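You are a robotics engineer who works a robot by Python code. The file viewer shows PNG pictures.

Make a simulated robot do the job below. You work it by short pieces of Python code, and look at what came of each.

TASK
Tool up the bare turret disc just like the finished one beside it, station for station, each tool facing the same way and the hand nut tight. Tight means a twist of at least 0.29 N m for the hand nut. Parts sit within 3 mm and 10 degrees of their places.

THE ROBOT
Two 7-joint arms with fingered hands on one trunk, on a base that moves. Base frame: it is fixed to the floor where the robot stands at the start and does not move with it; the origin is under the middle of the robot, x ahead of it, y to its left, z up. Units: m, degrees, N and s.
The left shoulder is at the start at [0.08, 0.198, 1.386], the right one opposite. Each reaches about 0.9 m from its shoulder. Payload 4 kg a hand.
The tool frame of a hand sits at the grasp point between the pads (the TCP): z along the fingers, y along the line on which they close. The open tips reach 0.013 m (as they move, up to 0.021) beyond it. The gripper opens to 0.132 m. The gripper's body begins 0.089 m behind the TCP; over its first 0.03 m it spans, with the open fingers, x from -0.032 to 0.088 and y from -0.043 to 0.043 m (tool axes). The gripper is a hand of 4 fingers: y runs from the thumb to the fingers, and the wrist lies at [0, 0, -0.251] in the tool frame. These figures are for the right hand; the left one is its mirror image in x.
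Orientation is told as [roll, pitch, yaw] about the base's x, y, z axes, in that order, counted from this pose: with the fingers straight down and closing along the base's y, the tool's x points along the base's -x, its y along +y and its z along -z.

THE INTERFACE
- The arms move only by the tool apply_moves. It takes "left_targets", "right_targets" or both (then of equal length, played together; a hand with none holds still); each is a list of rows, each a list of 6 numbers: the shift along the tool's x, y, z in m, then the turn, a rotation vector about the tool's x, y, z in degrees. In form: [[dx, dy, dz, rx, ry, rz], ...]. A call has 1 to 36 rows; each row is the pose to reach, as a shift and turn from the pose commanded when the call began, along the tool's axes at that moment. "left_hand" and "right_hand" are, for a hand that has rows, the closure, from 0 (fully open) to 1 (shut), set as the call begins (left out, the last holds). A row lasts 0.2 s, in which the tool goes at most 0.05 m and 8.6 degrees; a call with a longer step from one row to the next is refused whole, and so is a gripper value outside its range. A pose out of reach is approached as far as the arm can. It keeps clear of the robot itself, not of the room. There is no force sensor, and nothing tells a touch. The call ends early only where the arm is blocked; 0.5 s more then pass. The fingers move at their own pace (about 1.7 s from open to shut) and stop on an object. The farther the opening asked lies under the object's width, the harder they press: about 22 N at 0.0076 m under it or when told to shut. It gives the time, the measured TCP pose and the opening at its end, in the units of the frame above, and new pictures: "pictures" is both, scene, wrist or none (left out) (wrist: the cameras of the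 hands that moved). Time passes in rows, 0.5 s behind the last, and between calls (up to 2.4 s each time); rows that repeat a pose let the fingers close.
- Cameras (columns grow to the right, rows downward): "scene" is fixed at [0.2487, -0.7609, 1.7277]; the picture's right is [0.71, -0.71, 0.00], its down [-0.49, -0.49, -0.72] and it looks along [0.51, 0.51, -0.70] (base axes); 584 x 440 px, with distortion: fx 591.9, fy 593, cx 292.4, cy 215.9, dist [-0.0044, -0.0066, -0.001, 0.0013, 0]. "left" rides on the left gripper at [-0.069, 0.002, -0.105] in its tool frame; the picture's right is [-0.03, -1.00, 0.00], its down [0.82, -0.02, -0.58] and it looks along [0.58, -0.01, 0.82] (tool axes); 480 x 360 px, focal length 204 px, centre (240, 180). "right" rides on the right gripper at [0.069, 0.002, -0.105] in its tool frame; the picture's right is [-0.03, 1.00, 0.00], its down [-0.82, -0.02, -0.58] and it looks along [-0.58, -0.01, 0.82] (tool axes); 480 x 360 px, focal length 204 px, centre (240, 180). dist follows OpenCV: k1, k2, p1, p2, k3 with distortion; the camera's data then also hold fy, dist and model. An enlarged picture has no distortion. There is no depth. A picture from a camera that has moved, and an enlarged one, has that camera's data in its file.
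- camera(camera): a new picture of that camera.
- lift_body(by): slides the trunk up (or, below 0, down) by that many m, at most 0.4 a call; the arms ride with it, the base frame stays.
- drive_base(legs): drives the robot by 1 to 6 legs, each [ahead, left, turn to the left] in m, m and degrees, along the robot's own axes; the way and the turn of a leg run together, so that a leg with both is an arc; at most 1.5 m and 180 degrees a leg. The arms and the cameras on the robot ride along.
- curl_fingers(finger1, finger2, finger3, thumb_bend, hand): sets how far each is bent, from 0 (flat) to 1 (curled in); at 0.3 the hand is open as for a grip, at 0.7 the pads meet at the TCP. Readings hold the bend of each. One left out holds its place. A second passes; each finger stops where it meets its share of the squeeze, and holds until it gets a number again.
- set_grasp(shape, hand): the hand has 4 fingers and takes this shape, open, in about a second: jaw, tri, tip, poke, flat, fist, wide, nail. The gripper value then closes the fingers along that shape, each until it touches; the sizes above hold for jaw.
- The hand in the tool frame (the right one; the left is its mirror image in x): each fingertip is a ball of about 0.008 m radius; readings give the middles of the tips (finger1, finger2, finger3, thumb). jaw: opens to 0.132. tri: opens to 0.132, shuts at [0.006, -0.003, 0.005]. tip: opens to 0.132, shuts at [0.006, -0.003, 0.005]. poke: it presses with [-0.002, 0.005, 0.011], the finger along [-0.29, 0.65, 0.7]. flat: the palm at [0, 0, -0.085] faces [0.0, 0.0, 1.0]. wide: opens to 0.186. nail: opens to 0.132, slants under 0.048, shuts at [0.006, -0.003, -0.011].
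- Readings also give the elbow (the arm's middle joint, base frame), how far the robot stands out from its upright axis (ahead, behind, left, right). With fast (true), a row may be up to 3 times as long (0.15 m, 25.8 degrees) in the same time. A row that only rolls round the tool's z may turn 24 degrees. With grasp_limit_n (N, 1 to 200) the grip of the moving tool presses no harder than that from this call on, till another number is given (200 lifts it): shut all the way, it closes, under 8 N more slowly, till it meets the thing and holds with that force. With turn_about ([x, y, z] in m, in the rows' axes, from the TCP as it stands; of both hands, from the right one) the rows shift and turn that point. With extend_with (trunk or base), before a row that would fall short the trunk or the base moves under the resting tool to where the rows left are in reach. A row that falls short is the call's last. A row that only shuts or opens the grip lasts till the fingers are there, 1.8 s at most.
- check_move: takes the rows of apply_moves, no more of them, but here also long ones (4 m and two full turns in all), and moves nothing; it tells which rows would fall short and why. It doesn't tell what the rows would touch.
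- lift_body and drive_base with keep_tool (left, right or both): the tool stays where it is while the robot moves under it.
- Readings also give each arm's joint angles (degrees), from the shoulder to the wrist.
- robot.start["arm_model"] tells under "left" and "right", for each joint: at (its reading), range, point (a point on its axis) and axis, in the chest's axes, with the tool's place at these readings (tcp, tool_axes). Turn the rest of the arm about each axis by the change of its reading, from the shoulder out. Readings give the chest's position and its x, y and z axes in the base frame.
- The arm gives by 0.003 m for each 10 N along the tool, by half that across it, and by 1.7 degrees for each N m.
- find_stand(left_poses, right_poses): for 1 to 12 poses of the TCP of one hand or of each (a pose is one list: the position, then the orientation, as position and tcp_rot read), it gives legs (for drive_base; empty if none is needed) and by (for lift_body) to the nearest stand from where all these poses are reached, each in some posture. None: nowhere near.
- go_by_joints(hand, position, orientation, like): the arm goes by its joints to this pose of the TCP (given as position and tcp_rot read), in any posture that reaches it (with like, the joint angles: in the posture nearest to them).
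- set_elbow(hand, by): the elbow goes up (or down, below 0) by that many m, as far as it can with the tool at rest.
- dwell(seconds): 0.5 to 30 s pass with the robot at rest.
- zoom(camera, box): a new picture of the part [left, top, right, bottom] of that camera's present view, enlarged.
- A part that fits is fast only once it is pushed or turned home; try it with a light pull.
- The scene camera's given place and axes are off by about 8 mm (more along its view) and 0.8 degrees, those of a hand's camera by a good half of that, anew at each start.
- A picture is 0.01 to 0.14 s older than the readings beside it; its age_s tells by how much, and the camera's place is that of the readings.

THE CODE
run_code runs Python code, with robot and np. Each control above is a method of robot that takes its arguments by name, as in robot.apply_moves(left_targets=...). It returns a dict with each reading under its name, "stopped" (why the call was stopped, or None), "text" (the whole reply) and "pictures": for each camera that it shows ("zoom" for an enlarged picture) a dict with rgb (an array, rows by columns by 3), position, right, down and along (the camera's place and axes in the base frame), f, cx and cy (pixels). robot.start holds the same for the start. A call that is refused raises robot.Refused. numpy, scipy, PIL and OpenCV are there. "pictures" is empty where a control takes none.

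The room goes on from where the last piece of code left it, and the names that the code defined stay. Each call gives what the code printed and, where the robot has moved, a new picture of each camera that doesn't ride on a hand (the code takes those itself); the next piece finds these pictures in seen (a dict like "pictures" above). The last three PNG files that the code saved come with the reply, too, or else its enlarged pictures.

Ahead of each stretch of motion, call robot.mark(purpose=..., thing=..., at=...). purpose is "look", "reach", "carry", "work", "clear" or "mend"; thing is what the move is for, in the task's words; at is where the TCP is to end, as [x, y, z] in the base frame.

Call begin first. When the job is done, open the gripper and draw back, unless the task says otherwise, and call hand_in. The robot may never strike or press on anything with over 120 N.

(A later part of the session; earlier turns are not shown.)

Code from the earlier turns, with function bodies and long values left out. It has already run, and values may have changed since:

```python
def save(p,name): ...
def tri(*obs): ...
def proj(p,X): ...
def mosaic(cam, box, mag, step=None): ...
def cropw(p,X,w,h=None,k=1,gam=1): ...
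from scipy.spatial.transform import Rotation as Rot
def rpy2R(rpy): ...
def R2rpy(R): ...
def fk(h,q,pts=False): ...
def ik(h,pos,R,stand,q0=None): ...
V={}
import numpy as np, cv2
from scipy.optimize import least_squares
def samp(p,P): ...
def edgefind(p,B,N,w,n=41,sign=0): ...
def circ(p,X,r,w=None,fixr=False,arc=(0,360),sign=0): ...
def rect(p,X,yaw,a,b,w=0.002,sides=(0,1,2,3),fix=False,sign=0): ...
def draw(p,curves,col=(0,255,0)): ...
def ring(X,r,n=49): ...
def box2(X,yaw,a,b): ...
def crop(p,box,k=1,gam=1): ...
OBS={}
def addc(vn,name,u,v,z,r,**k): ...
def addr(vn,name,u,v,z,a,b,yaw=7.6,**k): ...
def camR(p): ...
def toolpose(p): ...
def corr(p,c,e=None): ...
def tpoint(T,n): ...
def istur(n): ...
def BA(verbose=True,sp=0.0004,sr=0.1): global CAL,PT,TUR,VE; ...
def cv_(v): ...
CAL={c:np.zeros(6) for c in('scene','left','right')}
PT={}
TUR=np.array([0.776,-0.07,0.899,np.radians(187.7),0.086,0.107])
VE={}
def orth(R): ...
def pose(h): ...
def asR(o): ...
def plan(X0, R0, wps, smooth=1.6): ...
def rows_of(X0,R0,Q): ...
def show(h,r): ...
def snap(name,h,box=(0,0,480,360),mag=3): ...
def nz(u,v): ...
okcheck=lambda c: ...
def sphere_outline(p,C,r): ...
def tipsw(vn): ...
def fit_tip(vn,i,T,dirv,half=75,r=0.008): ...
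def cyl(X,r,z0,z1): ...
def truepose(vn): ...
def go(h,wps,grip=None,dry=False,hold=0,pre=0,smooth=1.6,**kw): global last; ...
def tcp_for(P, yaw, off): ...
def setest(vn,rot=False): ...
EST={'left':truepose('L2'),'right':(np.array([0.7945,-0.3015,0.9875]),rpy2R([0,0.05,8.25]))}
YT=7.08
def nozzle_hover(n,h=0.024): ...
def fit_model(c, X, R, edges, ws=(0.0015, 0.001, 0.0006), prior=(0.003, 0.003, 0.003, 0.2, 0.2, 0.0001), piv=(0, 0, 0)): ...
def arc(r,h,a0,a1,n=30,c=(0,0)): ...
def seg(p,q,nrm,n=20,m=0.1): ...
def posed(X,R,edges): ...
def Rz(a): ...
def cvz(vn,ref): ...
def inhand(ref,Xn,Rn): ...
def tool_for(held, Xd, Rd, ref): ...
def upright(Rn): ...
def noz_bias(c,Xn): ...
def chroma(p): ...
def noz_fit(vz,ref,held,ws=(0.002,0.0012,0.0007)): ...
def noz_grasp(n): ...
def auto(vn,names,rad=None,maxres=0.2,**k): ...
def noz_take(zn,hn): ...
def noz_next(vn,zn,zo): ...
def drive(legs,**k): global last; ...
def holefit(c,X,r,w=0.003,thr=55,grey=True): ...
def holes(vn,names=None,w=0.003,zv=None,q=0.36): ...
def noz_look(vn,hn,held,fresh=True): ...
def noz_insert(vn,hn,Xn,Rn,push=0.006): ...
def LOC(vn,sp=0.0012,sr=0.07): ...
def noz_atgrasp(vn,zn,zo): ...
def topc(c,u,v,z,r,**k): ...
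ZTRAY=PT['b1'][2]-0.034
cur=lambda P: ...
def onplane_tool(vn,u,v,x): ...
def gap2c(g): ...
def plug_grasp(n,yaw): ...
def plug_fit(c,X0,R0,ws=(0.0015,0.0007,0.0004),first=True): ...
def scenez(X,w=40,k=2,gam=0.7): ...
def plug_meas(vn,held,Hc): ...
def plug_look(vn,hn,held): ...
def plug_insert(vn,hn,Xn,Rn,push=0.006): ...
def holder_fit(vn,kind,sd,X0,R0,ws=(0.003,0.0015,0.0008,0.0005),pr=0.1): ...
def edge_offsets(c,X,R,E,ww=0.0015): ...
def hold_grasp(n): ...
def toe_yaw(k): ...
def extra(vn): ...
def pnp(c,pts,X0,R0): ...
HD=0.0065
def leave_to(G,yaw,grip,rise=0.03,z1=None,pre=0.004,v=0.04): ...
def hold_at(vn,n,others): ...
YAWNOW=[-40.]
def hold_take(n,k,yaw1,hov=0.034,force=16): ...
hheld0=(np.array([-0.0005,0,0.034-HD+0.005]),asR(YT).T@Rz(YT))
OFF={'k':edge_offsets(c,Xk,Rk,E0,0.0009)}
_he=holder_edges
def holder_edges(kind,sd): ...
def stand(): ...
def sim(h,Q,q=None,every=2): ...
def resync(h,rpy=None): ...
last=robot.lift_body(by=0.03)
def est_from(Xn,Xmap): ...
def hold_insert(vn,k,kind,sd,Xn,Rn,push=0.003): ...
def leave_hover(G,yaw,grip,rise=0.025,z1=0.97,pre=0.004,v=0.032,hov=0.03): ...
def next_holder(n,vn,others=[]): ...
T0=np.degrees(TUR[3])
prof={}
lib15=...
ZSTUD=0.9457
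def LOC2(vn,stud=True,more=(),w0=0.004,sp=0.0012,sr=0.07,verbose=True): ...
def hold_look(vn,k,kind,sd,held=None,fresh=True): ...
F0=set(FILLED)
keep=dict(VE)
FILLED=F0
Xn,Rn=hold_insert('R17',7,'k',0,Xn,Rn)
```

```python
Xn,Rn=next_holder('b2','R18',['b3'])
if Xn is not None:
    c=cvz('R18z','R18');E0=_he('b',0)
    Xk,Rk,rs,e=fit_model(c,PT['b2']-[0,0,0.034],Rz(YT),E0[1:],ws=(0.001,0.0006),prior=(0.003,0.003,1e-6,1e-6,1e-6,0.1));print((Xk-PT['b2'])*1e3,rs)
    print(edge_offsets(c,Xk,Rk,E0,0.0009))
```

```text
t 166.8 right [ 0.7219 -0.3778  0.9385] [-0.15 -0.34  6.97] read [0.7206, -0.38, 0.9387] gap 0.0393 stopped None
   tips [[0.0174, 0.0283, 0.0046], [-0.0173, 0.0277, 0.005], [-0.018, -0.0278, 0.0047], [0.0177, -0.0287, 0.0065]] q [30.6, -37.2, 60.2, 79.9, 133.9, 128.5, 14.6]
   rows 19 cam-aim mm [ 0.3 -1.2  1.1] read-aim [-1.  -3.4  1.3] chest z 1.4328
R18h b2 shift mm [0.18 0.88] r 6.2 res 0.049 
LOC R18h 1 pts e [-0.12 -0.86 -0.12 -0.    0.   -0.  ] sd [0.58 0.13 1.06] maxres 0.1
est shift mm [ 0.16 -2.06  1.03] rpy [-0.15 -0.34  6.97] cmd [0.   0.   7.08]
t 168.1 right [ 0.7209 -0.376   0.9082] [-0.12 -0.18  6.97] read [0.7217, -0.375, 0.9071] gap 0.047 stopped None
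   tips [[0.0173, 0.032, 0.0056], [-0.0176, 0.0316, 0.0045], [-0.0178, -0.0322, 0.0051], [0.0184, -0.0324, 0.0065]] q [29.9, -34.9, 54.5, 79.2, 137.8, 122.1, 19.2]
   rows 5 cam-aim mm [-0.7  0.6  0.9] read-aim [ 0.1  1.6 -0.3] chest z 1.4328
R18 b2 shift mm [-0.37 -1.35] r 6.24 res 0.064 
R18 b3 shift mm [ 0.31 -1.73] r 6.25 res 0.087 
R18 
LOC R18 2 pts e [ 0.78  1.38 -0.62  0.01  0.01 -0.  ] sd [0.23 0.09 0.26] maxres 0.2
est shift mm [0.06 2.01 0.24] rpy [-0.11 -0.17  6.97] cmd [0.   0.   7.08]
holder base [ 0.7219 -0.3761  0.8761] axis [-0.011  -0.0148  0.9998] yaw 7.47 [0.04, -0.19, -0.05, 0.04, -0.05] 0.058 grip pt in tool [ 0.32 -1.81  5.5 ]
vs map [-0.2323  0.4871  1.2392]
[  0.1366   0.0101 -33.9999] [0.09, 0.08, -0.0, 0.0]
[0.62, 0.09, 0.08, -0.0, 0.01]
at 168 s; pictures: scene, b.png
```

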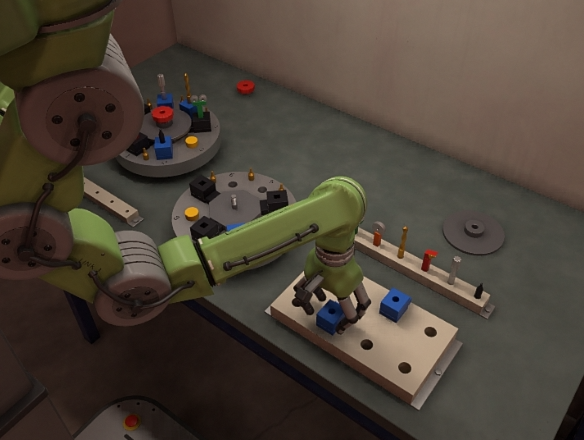

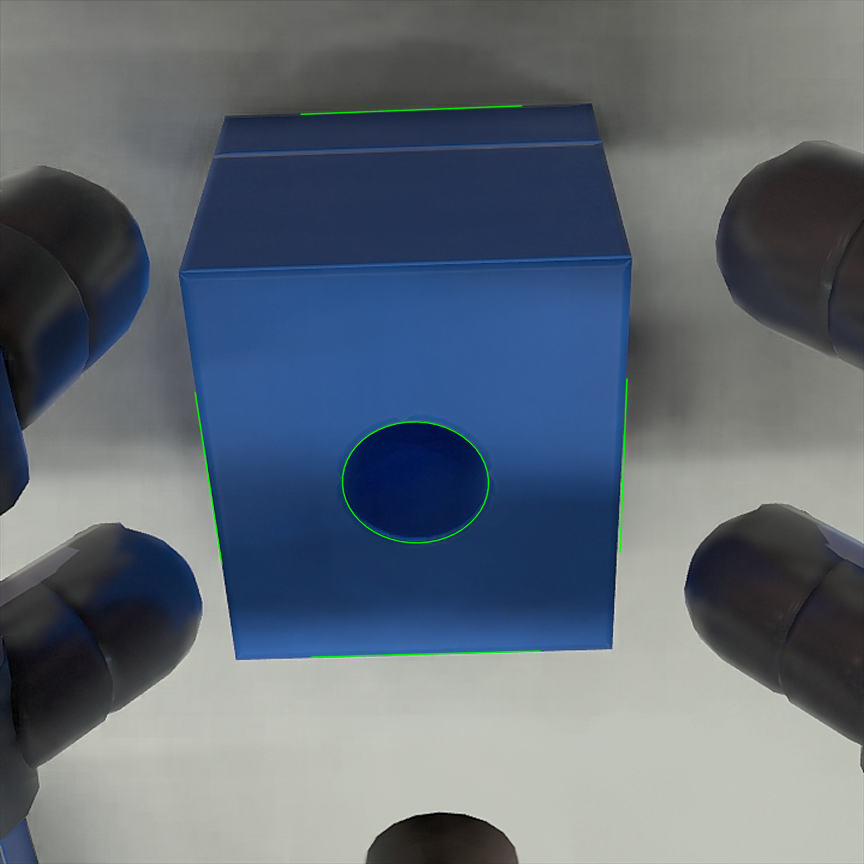

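```python
OFF['b']=edge_offsets(c,Xk,Rk,E0,0.0009)
Xn,Rn,d=holder_fit('R18','b',0,PT['b2']-[0,0,0.034],Rz(YT),ws=(0.001,0.0006))
est_from(Xn,PT['b2']-[0,0,0.034]+[0,-0.0007,0])
ZCARRY=1.008
hold_take('b2',5,YT+180,hov=0.035)
if not last['stopped']:
    Xn,Rn=hold_look('R19',5,'b',0,hheld0);setest('R19')
```

```text
holder base [ 0.7223 -0.3766  0.8749] axis [-0.0002  0.0007  1.    ] yaw 6.96 [0.0, 0.0, 0.0, 0.01, -0.01] 0.021 grip pt in tool [-0.33 -1.98  6.75]
t 169.4 right [ 0.7208 -0.3783  0.9065] [-0.16 -0.16  7.02] read [0.7219, -0.3779, 0.9068] gap 0.0304 stopped None
   tips [[0.0179, 0.0244, 0.0046], [-0.0183, 0.0237, 0.0044], [-0.0181, -0.0229, 0.0054], [0.0174, -0.0222, 0.0062]] q [30.3, -34.6, 54.2, 79.0, 138.0, 121.8, 19.0]
   rows 4 cam-aim mm [-0.8 -1.7 -0.9] read-aim [ 0.3 -1.3 -0.6] chest z 1.4328
NOT MOVED right hand would fall short: row 28, 29 (row 28: joint 7 at its end (1 is at the shoulder); short by 0.002 m and 58.0 degrees; another posture of the arm reaches the last pose; with extend_with the robot looks for a place from which the rows are in reach)
right fingertips at the last pose, as now bent (base frame): [[0.882, -0.073, 0.963], [0.846, -0.077, 0.962], [0.841, -0.031, 0.962], [0.876, -0.026, 0.962]]
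Traceback (most recent call last):
  File "code87", line 5, in <module>
    hold_take('b2',5,YT+180,hov=0.035)
    ~~~~~~~~~^^^^^^^^^^^^^^^^^^^^^^^^^
RuntimeError: check
at 169 s; pictures: scene
```

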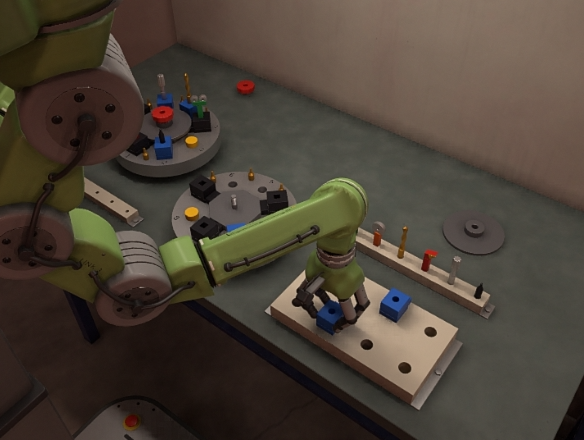

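```python
def rows_of(X0,R0,Q):
    out=[];pv=np.zeros(3)
    for q in Q:
        v=np.degrees(Rot.from_matrix(R0.T@rpy2R(q[3:])).as_rotvec());n=np.linalg.norm(v)
        if n>1e-6: v=min([v,v*(n-360)/n,v*(n+360)/n],key=lambda w:np.linalg.norm(w-pv))
        pv=v;out.append([float(x) for x in np.r_[R0.T@(q[:3]-X0),v]])
    return out
def hold_carry(k,yaw1,hov=0.035,force=16,dry=False,via=None):
    G=EST['right'][0].copy();yaw0=YT
    T=tpoint(TUR,'h%d'%k)+[0,0,0.034-HD+0.005+hov]-0.0005*Rz(toe_yaw(k))[:,0]
    if not dry: robot.mark(purpose='carry',thing='tool holder to station %d'%k,at=list(T-[0,0,hov]))
    u=(T-G)*[1,1,0];u/=np.linalg.norm(u);zt=ZCARRY
    a=G+[0,0,0.038];b=G+0.025*u;b[2]=zt-0.014;c_=T-0.012*u;c_[2]=zt
    r=go('right',[(a,yaw0,0.013),(b,yaw0+0.08*(yaw1-yaw0),0.03,8.4),(c_,yaw1-0.07*(yaw1-yaw0),0.034,8.4),(T+[0,0,0.012],yaw1,0.025,8.4),(T,yaw1,0.012)],smooth=1.6,pre=1,grip=1,grasp_limit_n=force,dry=dry)
    if not dry: YAWNOW[0]=yaw1
    return r
hold_carry(5,YT+180)
if not last['stopped']:
    Xn,Rn=hold_look('R19',5,'b',0,hheld0);setest('R19')
```

```text
t 176.4 right [ 0.8632 -0.0501  0.9665] [  -0.24    0.21 -173.24] read [0.861, -0.0511, 0.9675] gap 0.0304 stopped None
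   tips [[0.0179, 0.0244, 0.0046], [-0.0183, 0.0237, 0.0044], [-0.0185, -0.0219, 0.0048], [0.0193, -0.022, 0.0052]] q [-18.4, -2.0, 65.8, 32.4, 140.4, 117.9, -109.9]
   rows 29 cam-aim mm [ 1.5  1.4 -0.8] read-aim [-0.7  0.4  0.2] chest z 1.4333
LOC2 R19 e [-1.27 -0.57  0.74  0.02 -0.02  0.02] rim:170(-0.01) h5:13(0.02) stud:38(-0.02)
holder base [ 0.8621 -0.0514  0.936 ] axis [-0.0096 -0.0072  0.9999] yaw -173.6 [-0.0, 0.02, 0.01, -0.01, -0.02] 0.024 grip pt in tool [-0.18  0.98  5.21]
base-hole [ 0.9   0.15 36.21] yaw err -0.7 shank end-hole [1.169  0.3465 8.2138]
est shift mm [ 0.2   0.86 -0.07] rpy [  -0.26    0.23 -173.21] cmd [   0.      0.   -172.92]
at 176 s; pictures: scene, b.png, a.png
```

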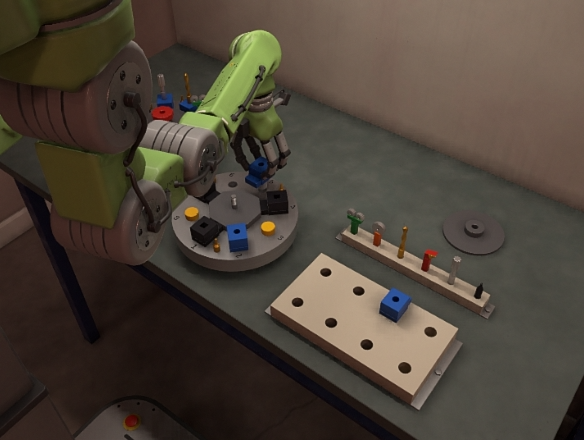

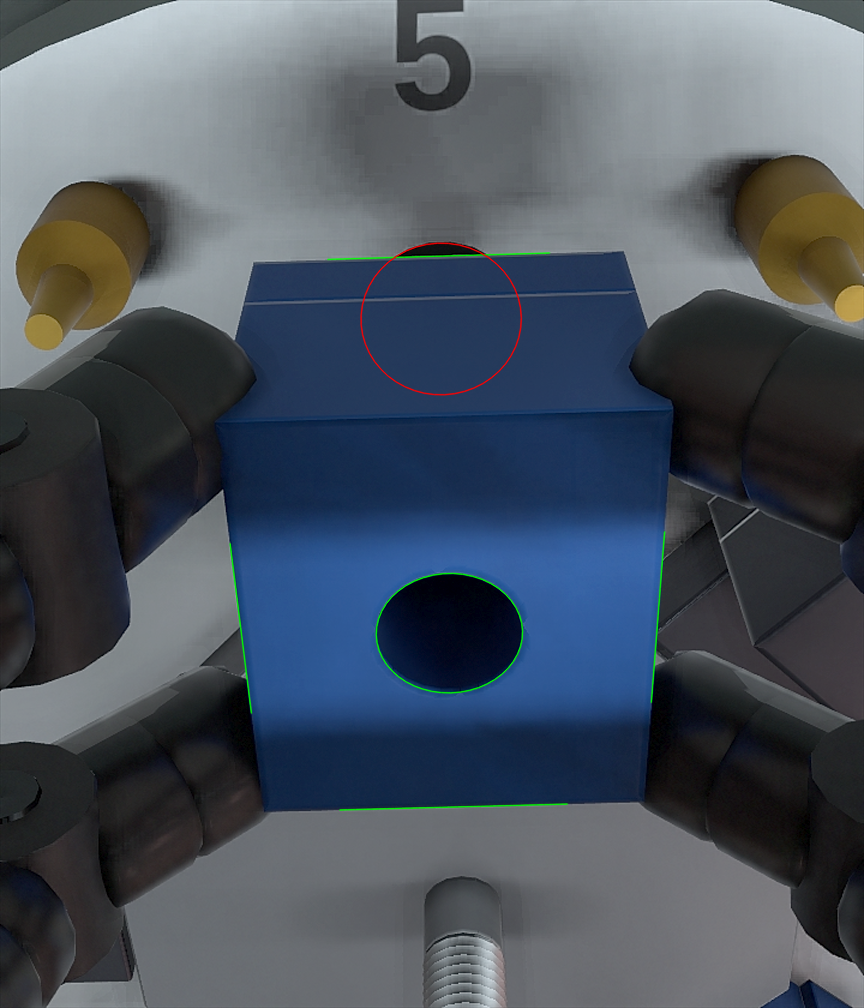

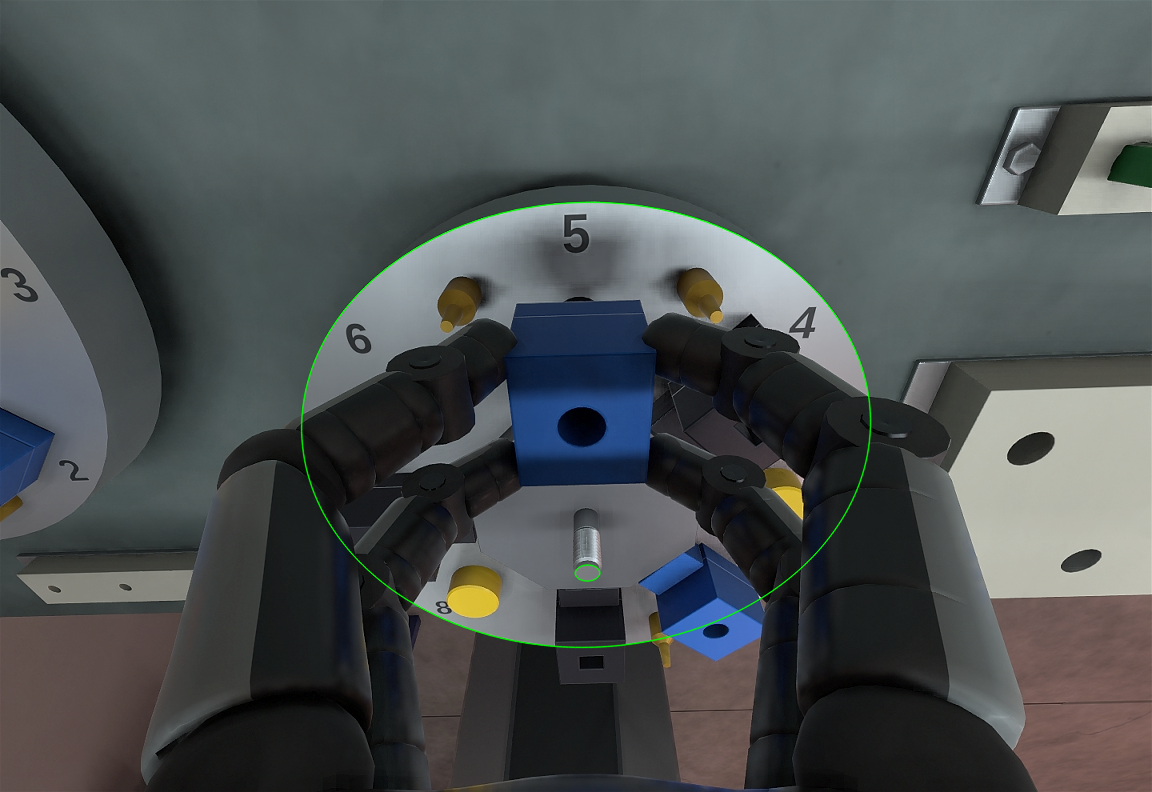

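```python
Xn,Rn=hold_insert('R19',5,'b',0,Xn,Rn)
```

```text
t 178.6 right [ 0.8615 -0.0507  0.9313] [   0.15   -0.21 -172.15] read [0.8609, -0.0513, 0.9312] gap 0.0304 stopped None
   tips [[0.0179, 0.0244, 0.0046], [-0.0183, 0.0237, 0.0044], [-0.0182, -0.0224, 0.004], [0.0193, -0.022, 0.0052]] q [-18.6, 0.5, 59.2, 31.9, 143.4, 111.8, -107.5]
   rows 9 cam-aim mm [ 0.2 -0.1  3.4] read-aim [-0.4 -0.8  3.2] chest z 1.4331
LOC2 R19s e [-0.33  0.35 -0.48  0.07  0.02 -0.01] rim:150(-0.02) h6:5(0.04) stud:38(0.04)
holder base [ 0.8608 -0.0515  0.8995] axis [0.005  0.0017 1.    ] yaw -172.37 [-0.03, 0.05, 0.06, -0.03, -0.0] 0.039 grip pt in tool [-0.39  1.05  5.33]
base-hole [-0.39  0.09 -0.24] yaw err 0.53 shank end-hole [ -0.5315   0.0469 -28.2383]
lag [-0.0836  0.2403  2.8773]
at 179 s; pictures: scene, b.png, a.png
```

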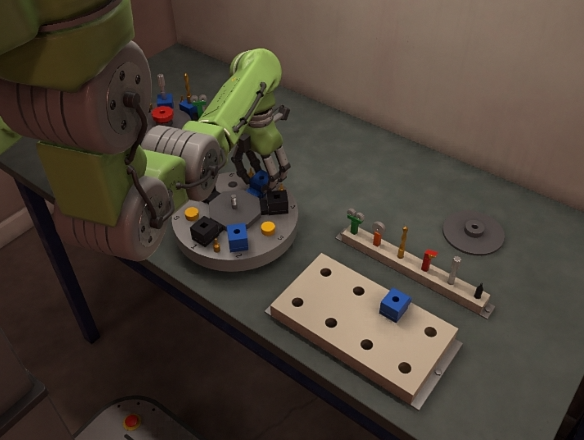

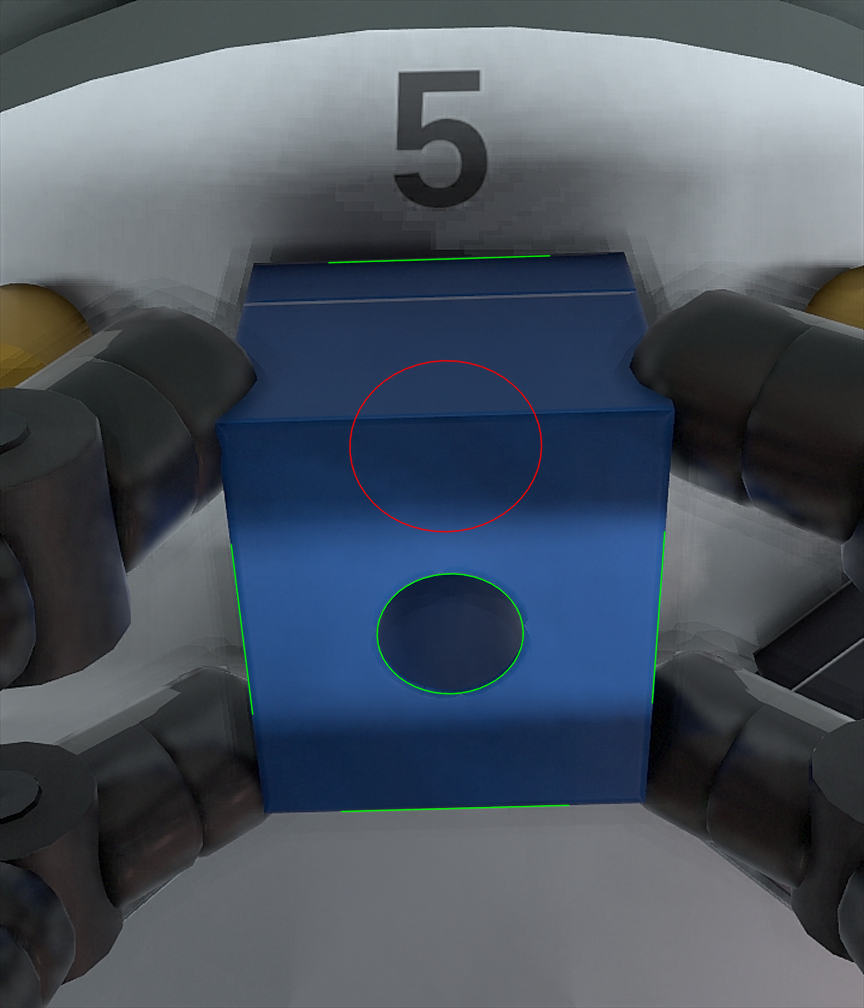

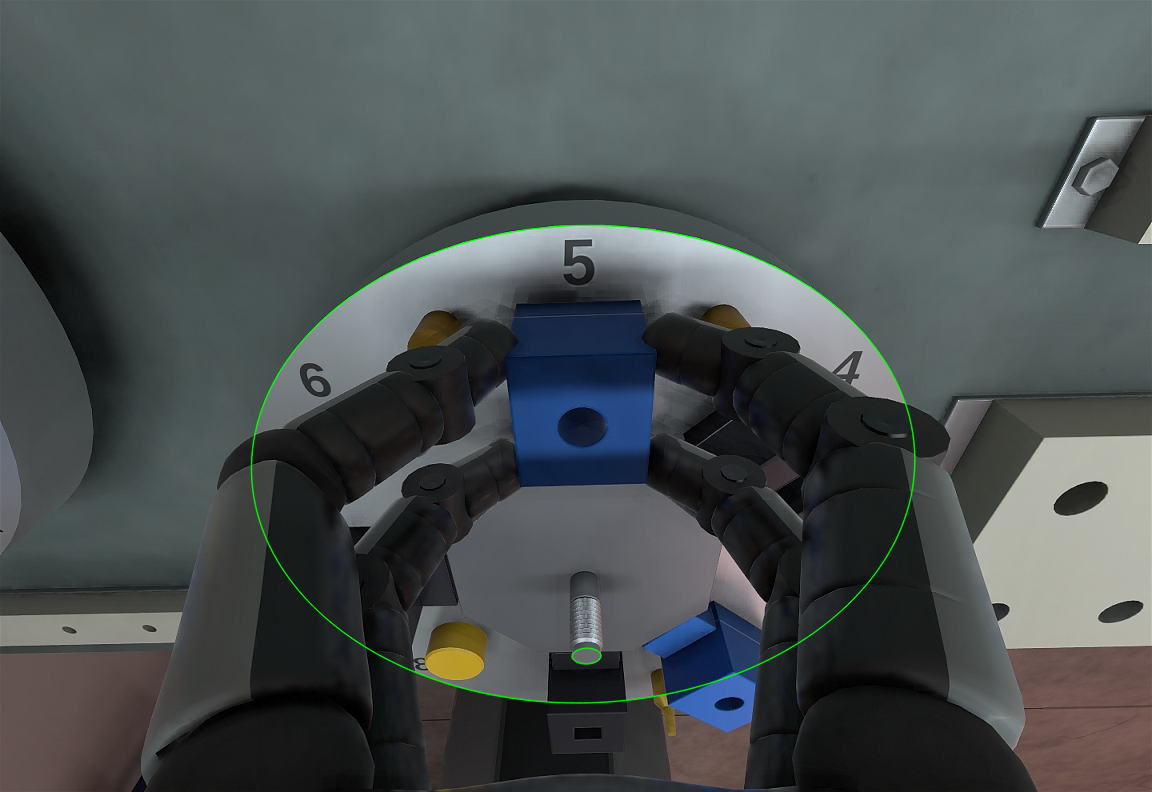

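```python
G=hold_grasp('b3');X0,R0_=EST['right'];y=YT+180
T=tpoint(TUR,'h6')+[0,0,0.034-HD+0.005+0.035]
W=[(X0+[0,0,0.025],y,0.018),(X0+[-0.003,-0.03,0.04],y,0.03),(G+[0.003,0.03,0.048],y-4,0.04),(G+[0,0,0.03],y,0.025),(G,y,0.03),(G+[0,0,0.038],y,0.02),(G+[0,0.025,0.09],y-12,0.04),(T+[0,0,0.04],YT+50,0.045),(T,YT+45)]
Q=plan(X0,R0_,W,1);print(len(Q))
Q=Q[np.unique(np.linspace(0,len(Q)-1,36).round().astype(int))]
print(robot.check_move(right_targets=rows_of(X0,R0_,Q))['text']);sim('right',Q,every=3)
```

```text
33
every row is in reach
right fingertips at the last pose, as now bent (base frame): [[0.797, 0.007, 0.962], [0.82, 0.035, 0.962], [0.856, 0.007, 0.964], [0.833, -0.022, 0.962]]
   0 [ 0.861 -0.051  0.937] [ -18.    1.   60.   31.  143.  113. -108.] 0.0 j3pt [ 0.081 -0.196 -0.168]
   3 [ 0.854 -0.119  0.967] [ -11.  -12.   72.   36.  139.  119. -118.] 0.0 j3pt [ 0.045 -0.203 -0.164]
   6 [ 0.842 -0.238  0.962] [   5.  -23.   79.   40.  140.  119. -132.] 0.0 j3pt [ 0.014 -0.191 -0.155]
   9 [ 0.829 -0.357  0.957] [  22.  -23.   80.   39.  141.  117. -147.] 0.0 j3pt [ 0.017 -0.172 -0.154]
   12 [ 0.82  -0.439  0.93 ] [  33.  -16.   74.   33.  144.  111. -158.] 0.0 j3pt [ 0.039 -0.171 -0.161]
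   15 [ 0.82  -0.434  0.957] [  33.  -18.   78.   34.  141.  116. -157.] 0.0 j3pt [ 0.034 -0.168 -0.159]
   18 [ 0.821 -0.361  0.999] [  23.  -26.   85.   43.  135.  127. -130.] 0.0 j3pt [ 0.01  -0.168 -0.151]
   21 [ 0.823 -0.273  1.001] [ 10. -28.  81.  51. 132. 131. -95.] 0.0 j3pt [ 0.002 -0.183 -0.149]
   24 [ 0.824 -0.186  1.003] [ -3. -23.  74.  55. 130. 135. -60.] 0.0 j3pt [ 0.013 -0.2   -0.154]
   27 [ 0.826 -0.098  1.005] [-15. -13.  65.  55. 127. 138. -26.] 0.0 j3pt [ 0.042 -0.206 -0.163]
   30 [ 0.828 -0.011  1.007] [-25.   1.  54.  54. 127. 139.   8.] 0.0 j3pt [ 0.081 -0.196 -0.168]
   32 [0.828 0.007 0.967] [-26.   5.  43.  55. 133. 130.  25.] 0.0 j3pt [ 0.093 -0.19  -0.167]
at 179 s; pictures: scene
```

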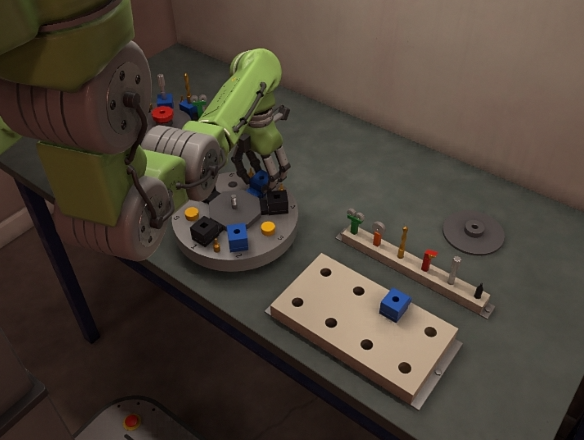

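```python
robot.mark(purpose='reach',thing='blue tool holder',at=list(G))
leave_hover(G,y,gap2c(0.0405))
assert not last['stopped']
go('right',[(G+[0,0,0.02],y,0.008),(G,y,0.012)],grip=gap2c(0.048),smooth=1)
snap('R20','right',(0,0,480,330),3);snap('R20z','right',(180,90,300,230),6)
for n,(a,b) in dict(t_b1=('b1',0),t_b2=('b2',0),t_k1=('k1',0),t_k2=('k2',0),t_k3=('k3',0),t_p2=('p2',0),t_p1=('p1',0)).items(): PT[n]=np.r_[PT[a][:2],ZTRAY]
auto('R20',['b3'],w=0.004,sign=1);auto('R20',['t_b2','t_k3','t_k2','t_p1'],rad=0.0106,w=0.004,sign=1);LOC('R20')
save(draw(crop(cv_('R20'),[0,0,1440,990],0.8,0.8),[ring(PT[n],0.0106) for n in PT if n[:2]=='t_']),'a.png')
save(draw(crop(cvz('R20z','R20'),[0,0,720,840],1.2,0.7),[box2(PT['b3']-0.0005*Rz(YT)[:,0],YT,0.0205,0.018),box2(PT['b3']+Rz(YT)@[0.0275,0,-0.034],YT,0.0075,0.0157),ring(PT['b3'],0.00633)]),'b.png')
```

```text
t 184.1 right [ 0.8208 -0.4398  0.9356] [  -0.09    0.1  -172.96] read [0.8199, -0.4409, 0.9357] gap 0.0396 stopped None
   tips [[0.0182, 0.0286, 0.0049], [-0.0182, 0.0277, 0.0048], [-0.0183, -0.0285, 0.0042], [0.0187, -0.0277, 0.0062]] q [33.4, -17.3, 75.5, 33.6, 143.6, 111.9, -158.7]
   rows 18 cam-aim mm [ 0.7  0.2 -1.8] read-aim [-0.3 -0.9 -1.7] chest z 1.4334
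t 185.2 right [ 0.8208 -0.4399  0.9077] [  -0.11   -0.13 -172.93] read [0.82, -0.4412, 0.9076] gap 0.0474 stopped None
   tips [[0.0182, 0.032, 0.0054], [-0.0179, 0.0323, 0.0049], [-0.0173, -0.0322, 0.0054], [0.0191, -0.0325, 0.0053]] q [33.4, -15.2, 70.4, 33.2, 146.0, 107.1, -156.3]
   rows 4 cam-aim mm [0.6 0.1 0.3] read-aim [-0.2 -1.2  0.2] chest z 1.4334
R20 b3 shift mm [0.18 0.47] r 6.34 res 0.039 
R20 t_b2 shift mm [-0.1   0.06] r 10.39 res 0.138 
R20 t_k3 shift mm [0.35 0.37] r 10.78 res 0.09 
R20 t_k2 shift mm [0.42 0.65] r 10.71 res 0.06 
R20 t_p1 shift mm [0.23 0.04] r 10.89 res 0.126 
LOC R20 5 pts e [-0.51 -0.43 -0.44  0.04  0.05 -0.03] sd [0.09 0.08 0.12] maxres 4.2
at 185 s; pictures: scene, a.png, b.png
```

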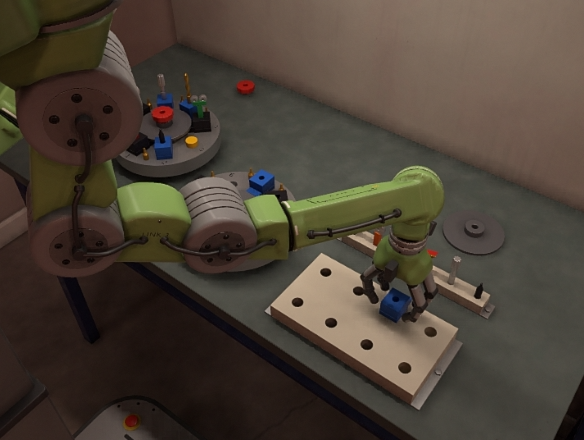

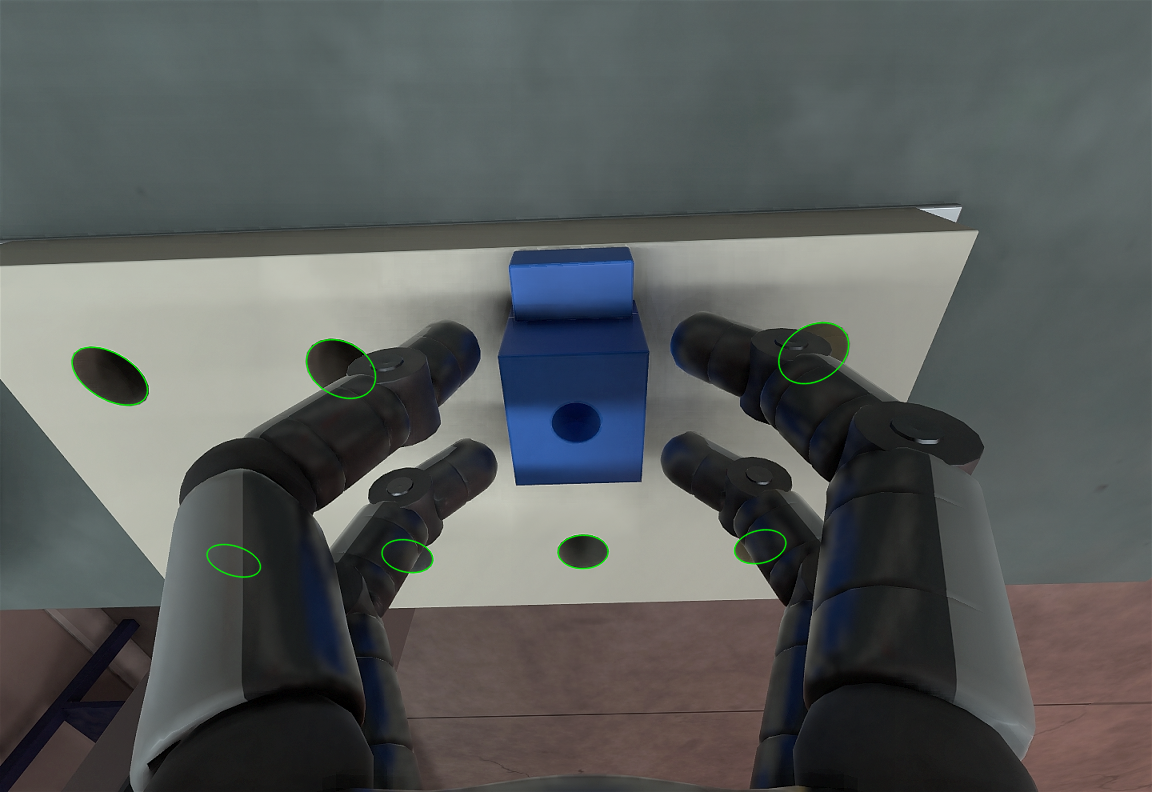

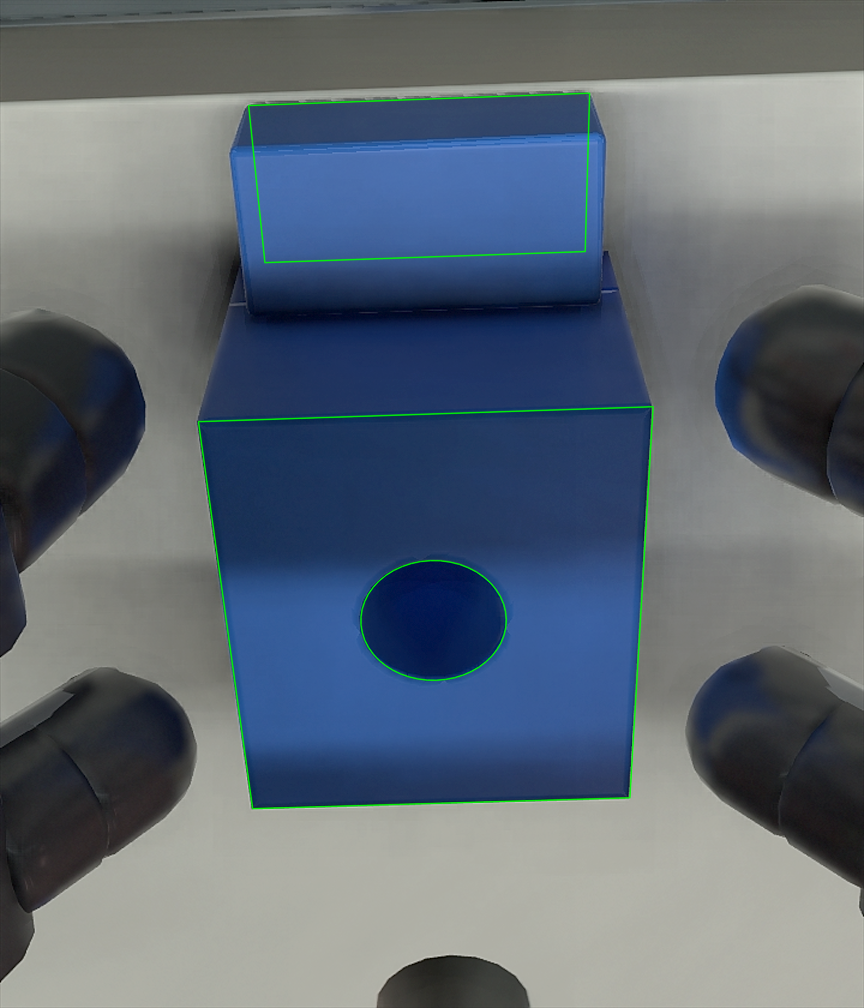

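```python
for k_ in [k for k in OBS if k[0]=='R20' and k[1] in('t_b2','t_p1')]: OBS.pop(k_)
LOC('R20');setest('R20')
a,a2,b,h=0.020,0.021,0.018,0.034
ET=[seg([-a2,-b,h],[-a2,b,h],[-1,0,0],30,0.2),seg([-a2,b,h],[a,b,h],[0,1,0],20,0.28),seg([-a2,-b,h],[a,-b,h],[0,-1,0],20,0.28),seg([0.035,-0.015,0],[0.035,0.015,0],[1,0,0],30,0.1),arc(0.00633,h,0,360,48),
    seg([0.024,0.0157,0.014],[0.034,0.0157,0.014],[0,1,0],10),seg([0.024,-0.0157,0.014],[0.034,-0.0157,0.014],[0,-1,0],10)]
c=cvz('R20z','R20')
Xk,Rk,rs,e=fit_model(c,PT['b3']-[0,0,0.034],Rz(YT),ET[:3]+ET[4:5],ws=(0.001,0.0006),prior=(0.003,0.003,1e-6,1e-6,1e-6,0.1));print((Xk-PT['b3'])*1e3,rs)
of=edge_offsets(c,Xk,Rk,ET,0.0007);print(of)
of[3]=min(of[3],0.05)
ET=[(B+N*o*1e-3,N,T_) for (B,N,T_),o in zip(ET,of)]
_he2=holder_edges
holder_edges=lambda kind,sd:ET if sd==2 else _he2(kind,sd)
Xn,Rn,d=holder_fit('R20','b',2,Xk,Rk,ws=(0.001,0.0006));hl=inhand('R20',Xk,Rk)
go('right',[(G,y)],grip=1,smooth=0.3,hold=3,grasp_limit_n=7)
t=np.array(last['right_fingertips']);assert np.abs(t[:,1]).min()>0.019 and np.abs(t[:,1]).max()<0.0275
T=tpoint(TUR,'h6')+[0,0,0.034-HD+0.005+0.035]-0.0005*Rz(toe_yaw(6))[:,0];y1=YT+45
robot.mark(purpose='carry',thing='tool holder to station 6',at=list(T-[0,0,0.035]))
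go('right',[(G+[0,0,0.038],y,0.013),(G+[0,0.025,0.088],y-12,0.03),([T[0],T[1]-0.012,1.008],y1+9,0.034),(T+[0,0,0.012],y1,0.025),(T,y1,0.012)],smooth=1.6,pre=1,grip=1,grasp_limit_n=16);YAWNOW[0]=y1
if not last['stopped']:
    Xn,Rn=hold_look('R21',6,'b',2,hl);setest('R21')
```

```text
LOC R20 3 pts e [-0.56 -0.48 -0.37  0.01  0.06 -0.01] sd [0.14 0.08 0.19] maxres 1.0
est shift mm [ 0.09 -0.39 -0.11] rpy [  -0.13   -0.19 -172.94] cmd [   0.      0.   -172.92]
[ -0.1377   0.0268 -33.9999] [0.02, 0.01, 0.01, 0.02]
[0.02, 0.0, 0.01, 0.19, 0.02, 0.2, 0.21]
holder base [ 0.8207 -0.44    0.8751] axis [-0.0019  0.0012  1.    ] yaw 7.16 [0.01, -0.02, -0.02, -0.0, -0.0, -0.04, -0.04] 0.025 grip pt in tool [ 0.49 -0.42  6.23]
t 187.0 right [ 0.8209 -0.4387  0.9057] [  -0.03    0.08 -172.99] read [0.8197, -0.4404, 0.9077] gap 0.0313 stopped None
   tips [[0.0185, 0.0243, 0.0043], [-0.0177, 0.0242, 0.005], [-0.0178, -0.0223, 0.0057], [0.0192, -0.0231, 0.0042]] q [33.3, -15.5, 70.5, 33.4, 146.1, 107.0, -156.2]
   rows 4 cam-aim mm [ 0.7  1.4 -1.7] read-aim [-0.5 -0.4  0.3] chest z 1.4334
t 192.8 right [0.8269 0.0079 0.9679] [-0.29 -0.23 51.99] read [0.8269, 0.0074, 0.9676] gap 0.03 stopped None
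   tips [[0.0185, 0.0243, 0.0043], [-0.0177, 0.0231, 0.0042], [-0.0178, -0.0223, 0.0057], [0.0187, -0.0222, 0.0061]] q [-26.8, 6.0, 41.3, 57.7, 131.4, 132.1, 24.7]
   rows 24 cam-aim mm [-1.3  0.5  0.6] read-aim [-1.3 -0.1  0.3] chest z 1.4318
LOC2 R21 e [ 0.94  0.29 -0.62 -0.02  0.    0.  ] rim:65(-0.01) stud:9(-0.02)
holder base [0.8274 0.0083 0.9353] axis [-0.0053 -0.007   1.    ] yaw -128.56 [0.0, -0.01, 0.0, 0.01, -0.01, -0.04, -0.02] 0.019 grip pt in tool [0.5  0.5  5.95]
base-hole [-0.56  1.26 35.54] yaw err -0.66 shank end-hole [-0.409   1.4561  7.5459]
est shift mm [-0.34  0.77 -0.  ] rpy [-0.3  -0.21 51.99] cmd [ 0.    0.   52.08]
at 193 s; pictures: scene, b.png, a.png
```

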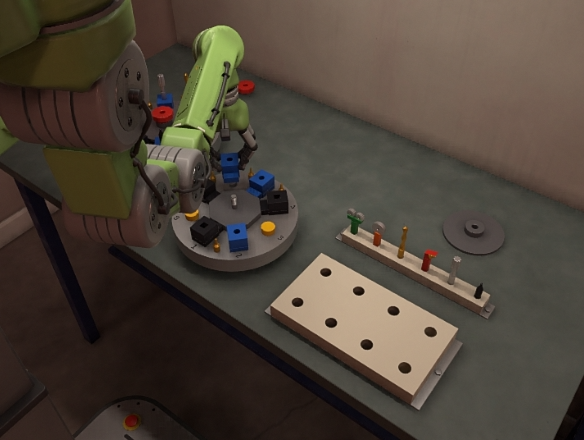

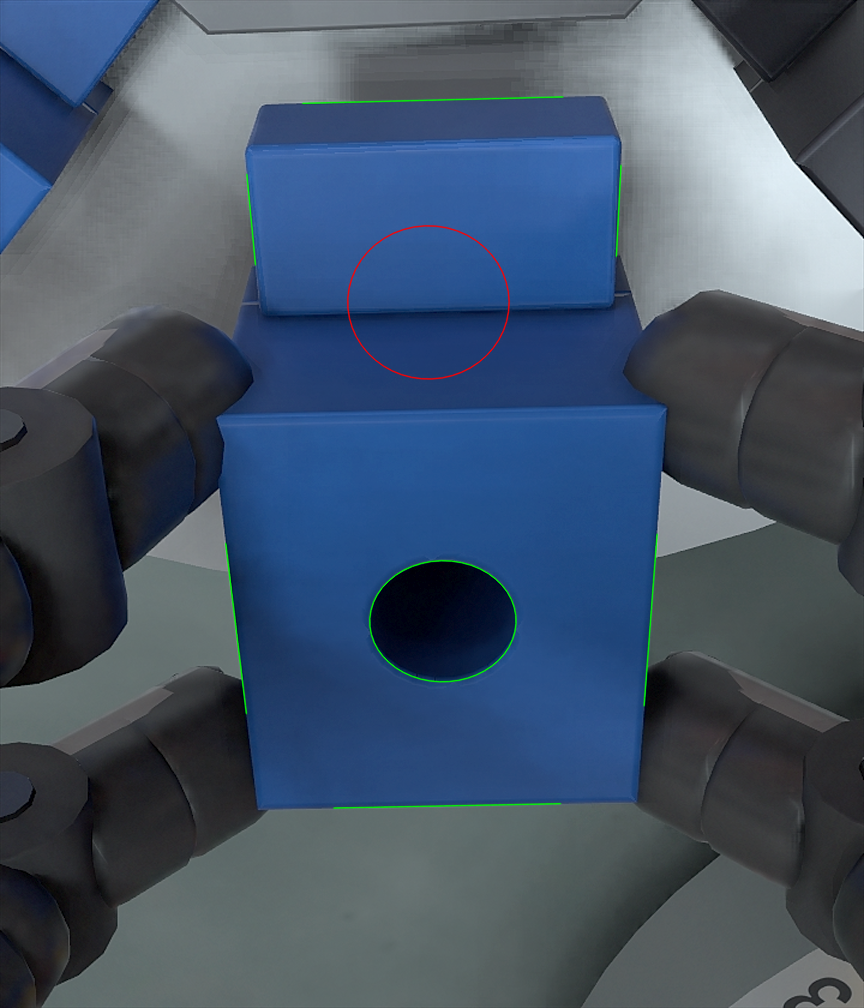

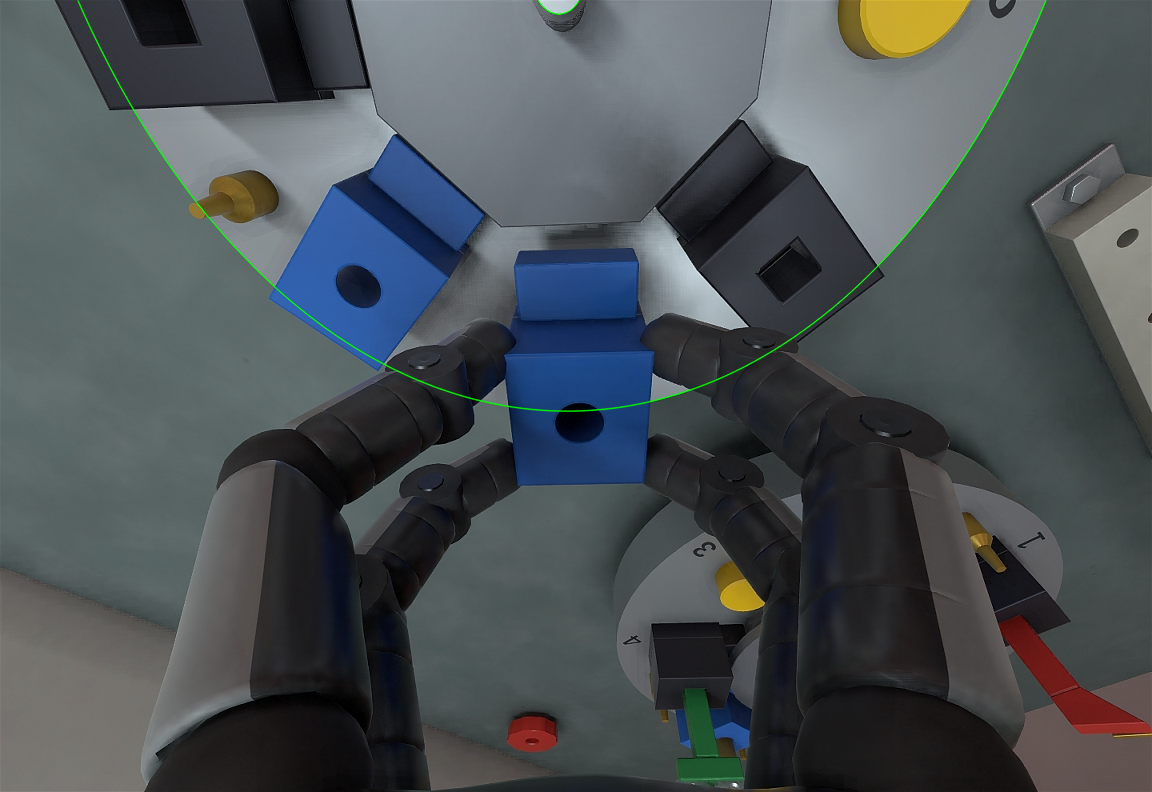

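```python
c=cv_('R21')
d5=(circ(c,PT['B5'],0.00633,w=0.001)[0]-PT['B5'])*1e3
hub=[edge_offsets(c,TUR[:3],Rz(toe_yaw(k)+180),[seg([0.0519,-0.018,0.015],[0.0519,0.018,0.015],[1,0,0])],0.001)[0] for k in(4,6,8)]
print(d5,hub)
snap('R21n','right',(180,290,260,330),6)
if np.abs(d5).max()<0.6 and abs(hub[1])<0.4: Xn,Rn=hold_insert('R21',6,'b',2,Xn,Rn)
```

```text
[0.326  0.2133 0.    ] [-0.17, -0.36, -0.23]
t 194.8 right [0.8279 0.0061 0.9338] [-0.29  0.18 52.41] read [0.8282, 0.0063, 0.9328] gap 0.03 stopped None
   tips [[0.0185, 0.0243, 0.0043], [-0.0177, 0.0231, 0.0042], [-0.0182, -0.0235, 0.004], [0.0187, -0.0222, 0.0061]] q [-26.6, 8.1, 35.0, 56.7, 136.2, 124.4, 28.8]
   rows 8 cam-aim mm [-0.7 -1.1  5.1] read-aim [-0.4 -0.9  4.1] chest z 1.4314
LOC2 R21s e [ 0.66  0.49 -2.13  0.   -0.    0.  ] rim:56(-0.00)
holder base [0.8278 0.0066 0.8999] axis [ 0.001  -0.0007  1.    ] yaw -128.17 [0.01, -0.01, -0.01, 0.16, -0.02, 0.01, 0.01] 0.033 grip pt in tool [0.4  0.61 5.73]
base-hole [-0.11 -0.47  0.15] yaw err -0.27 shank end-hole [ -0.1362  -0.455  -27.8512]
lag [-0.0543 -0.6506  2.9293]
at 195 s; pictures: scene, b.png, a.png
```

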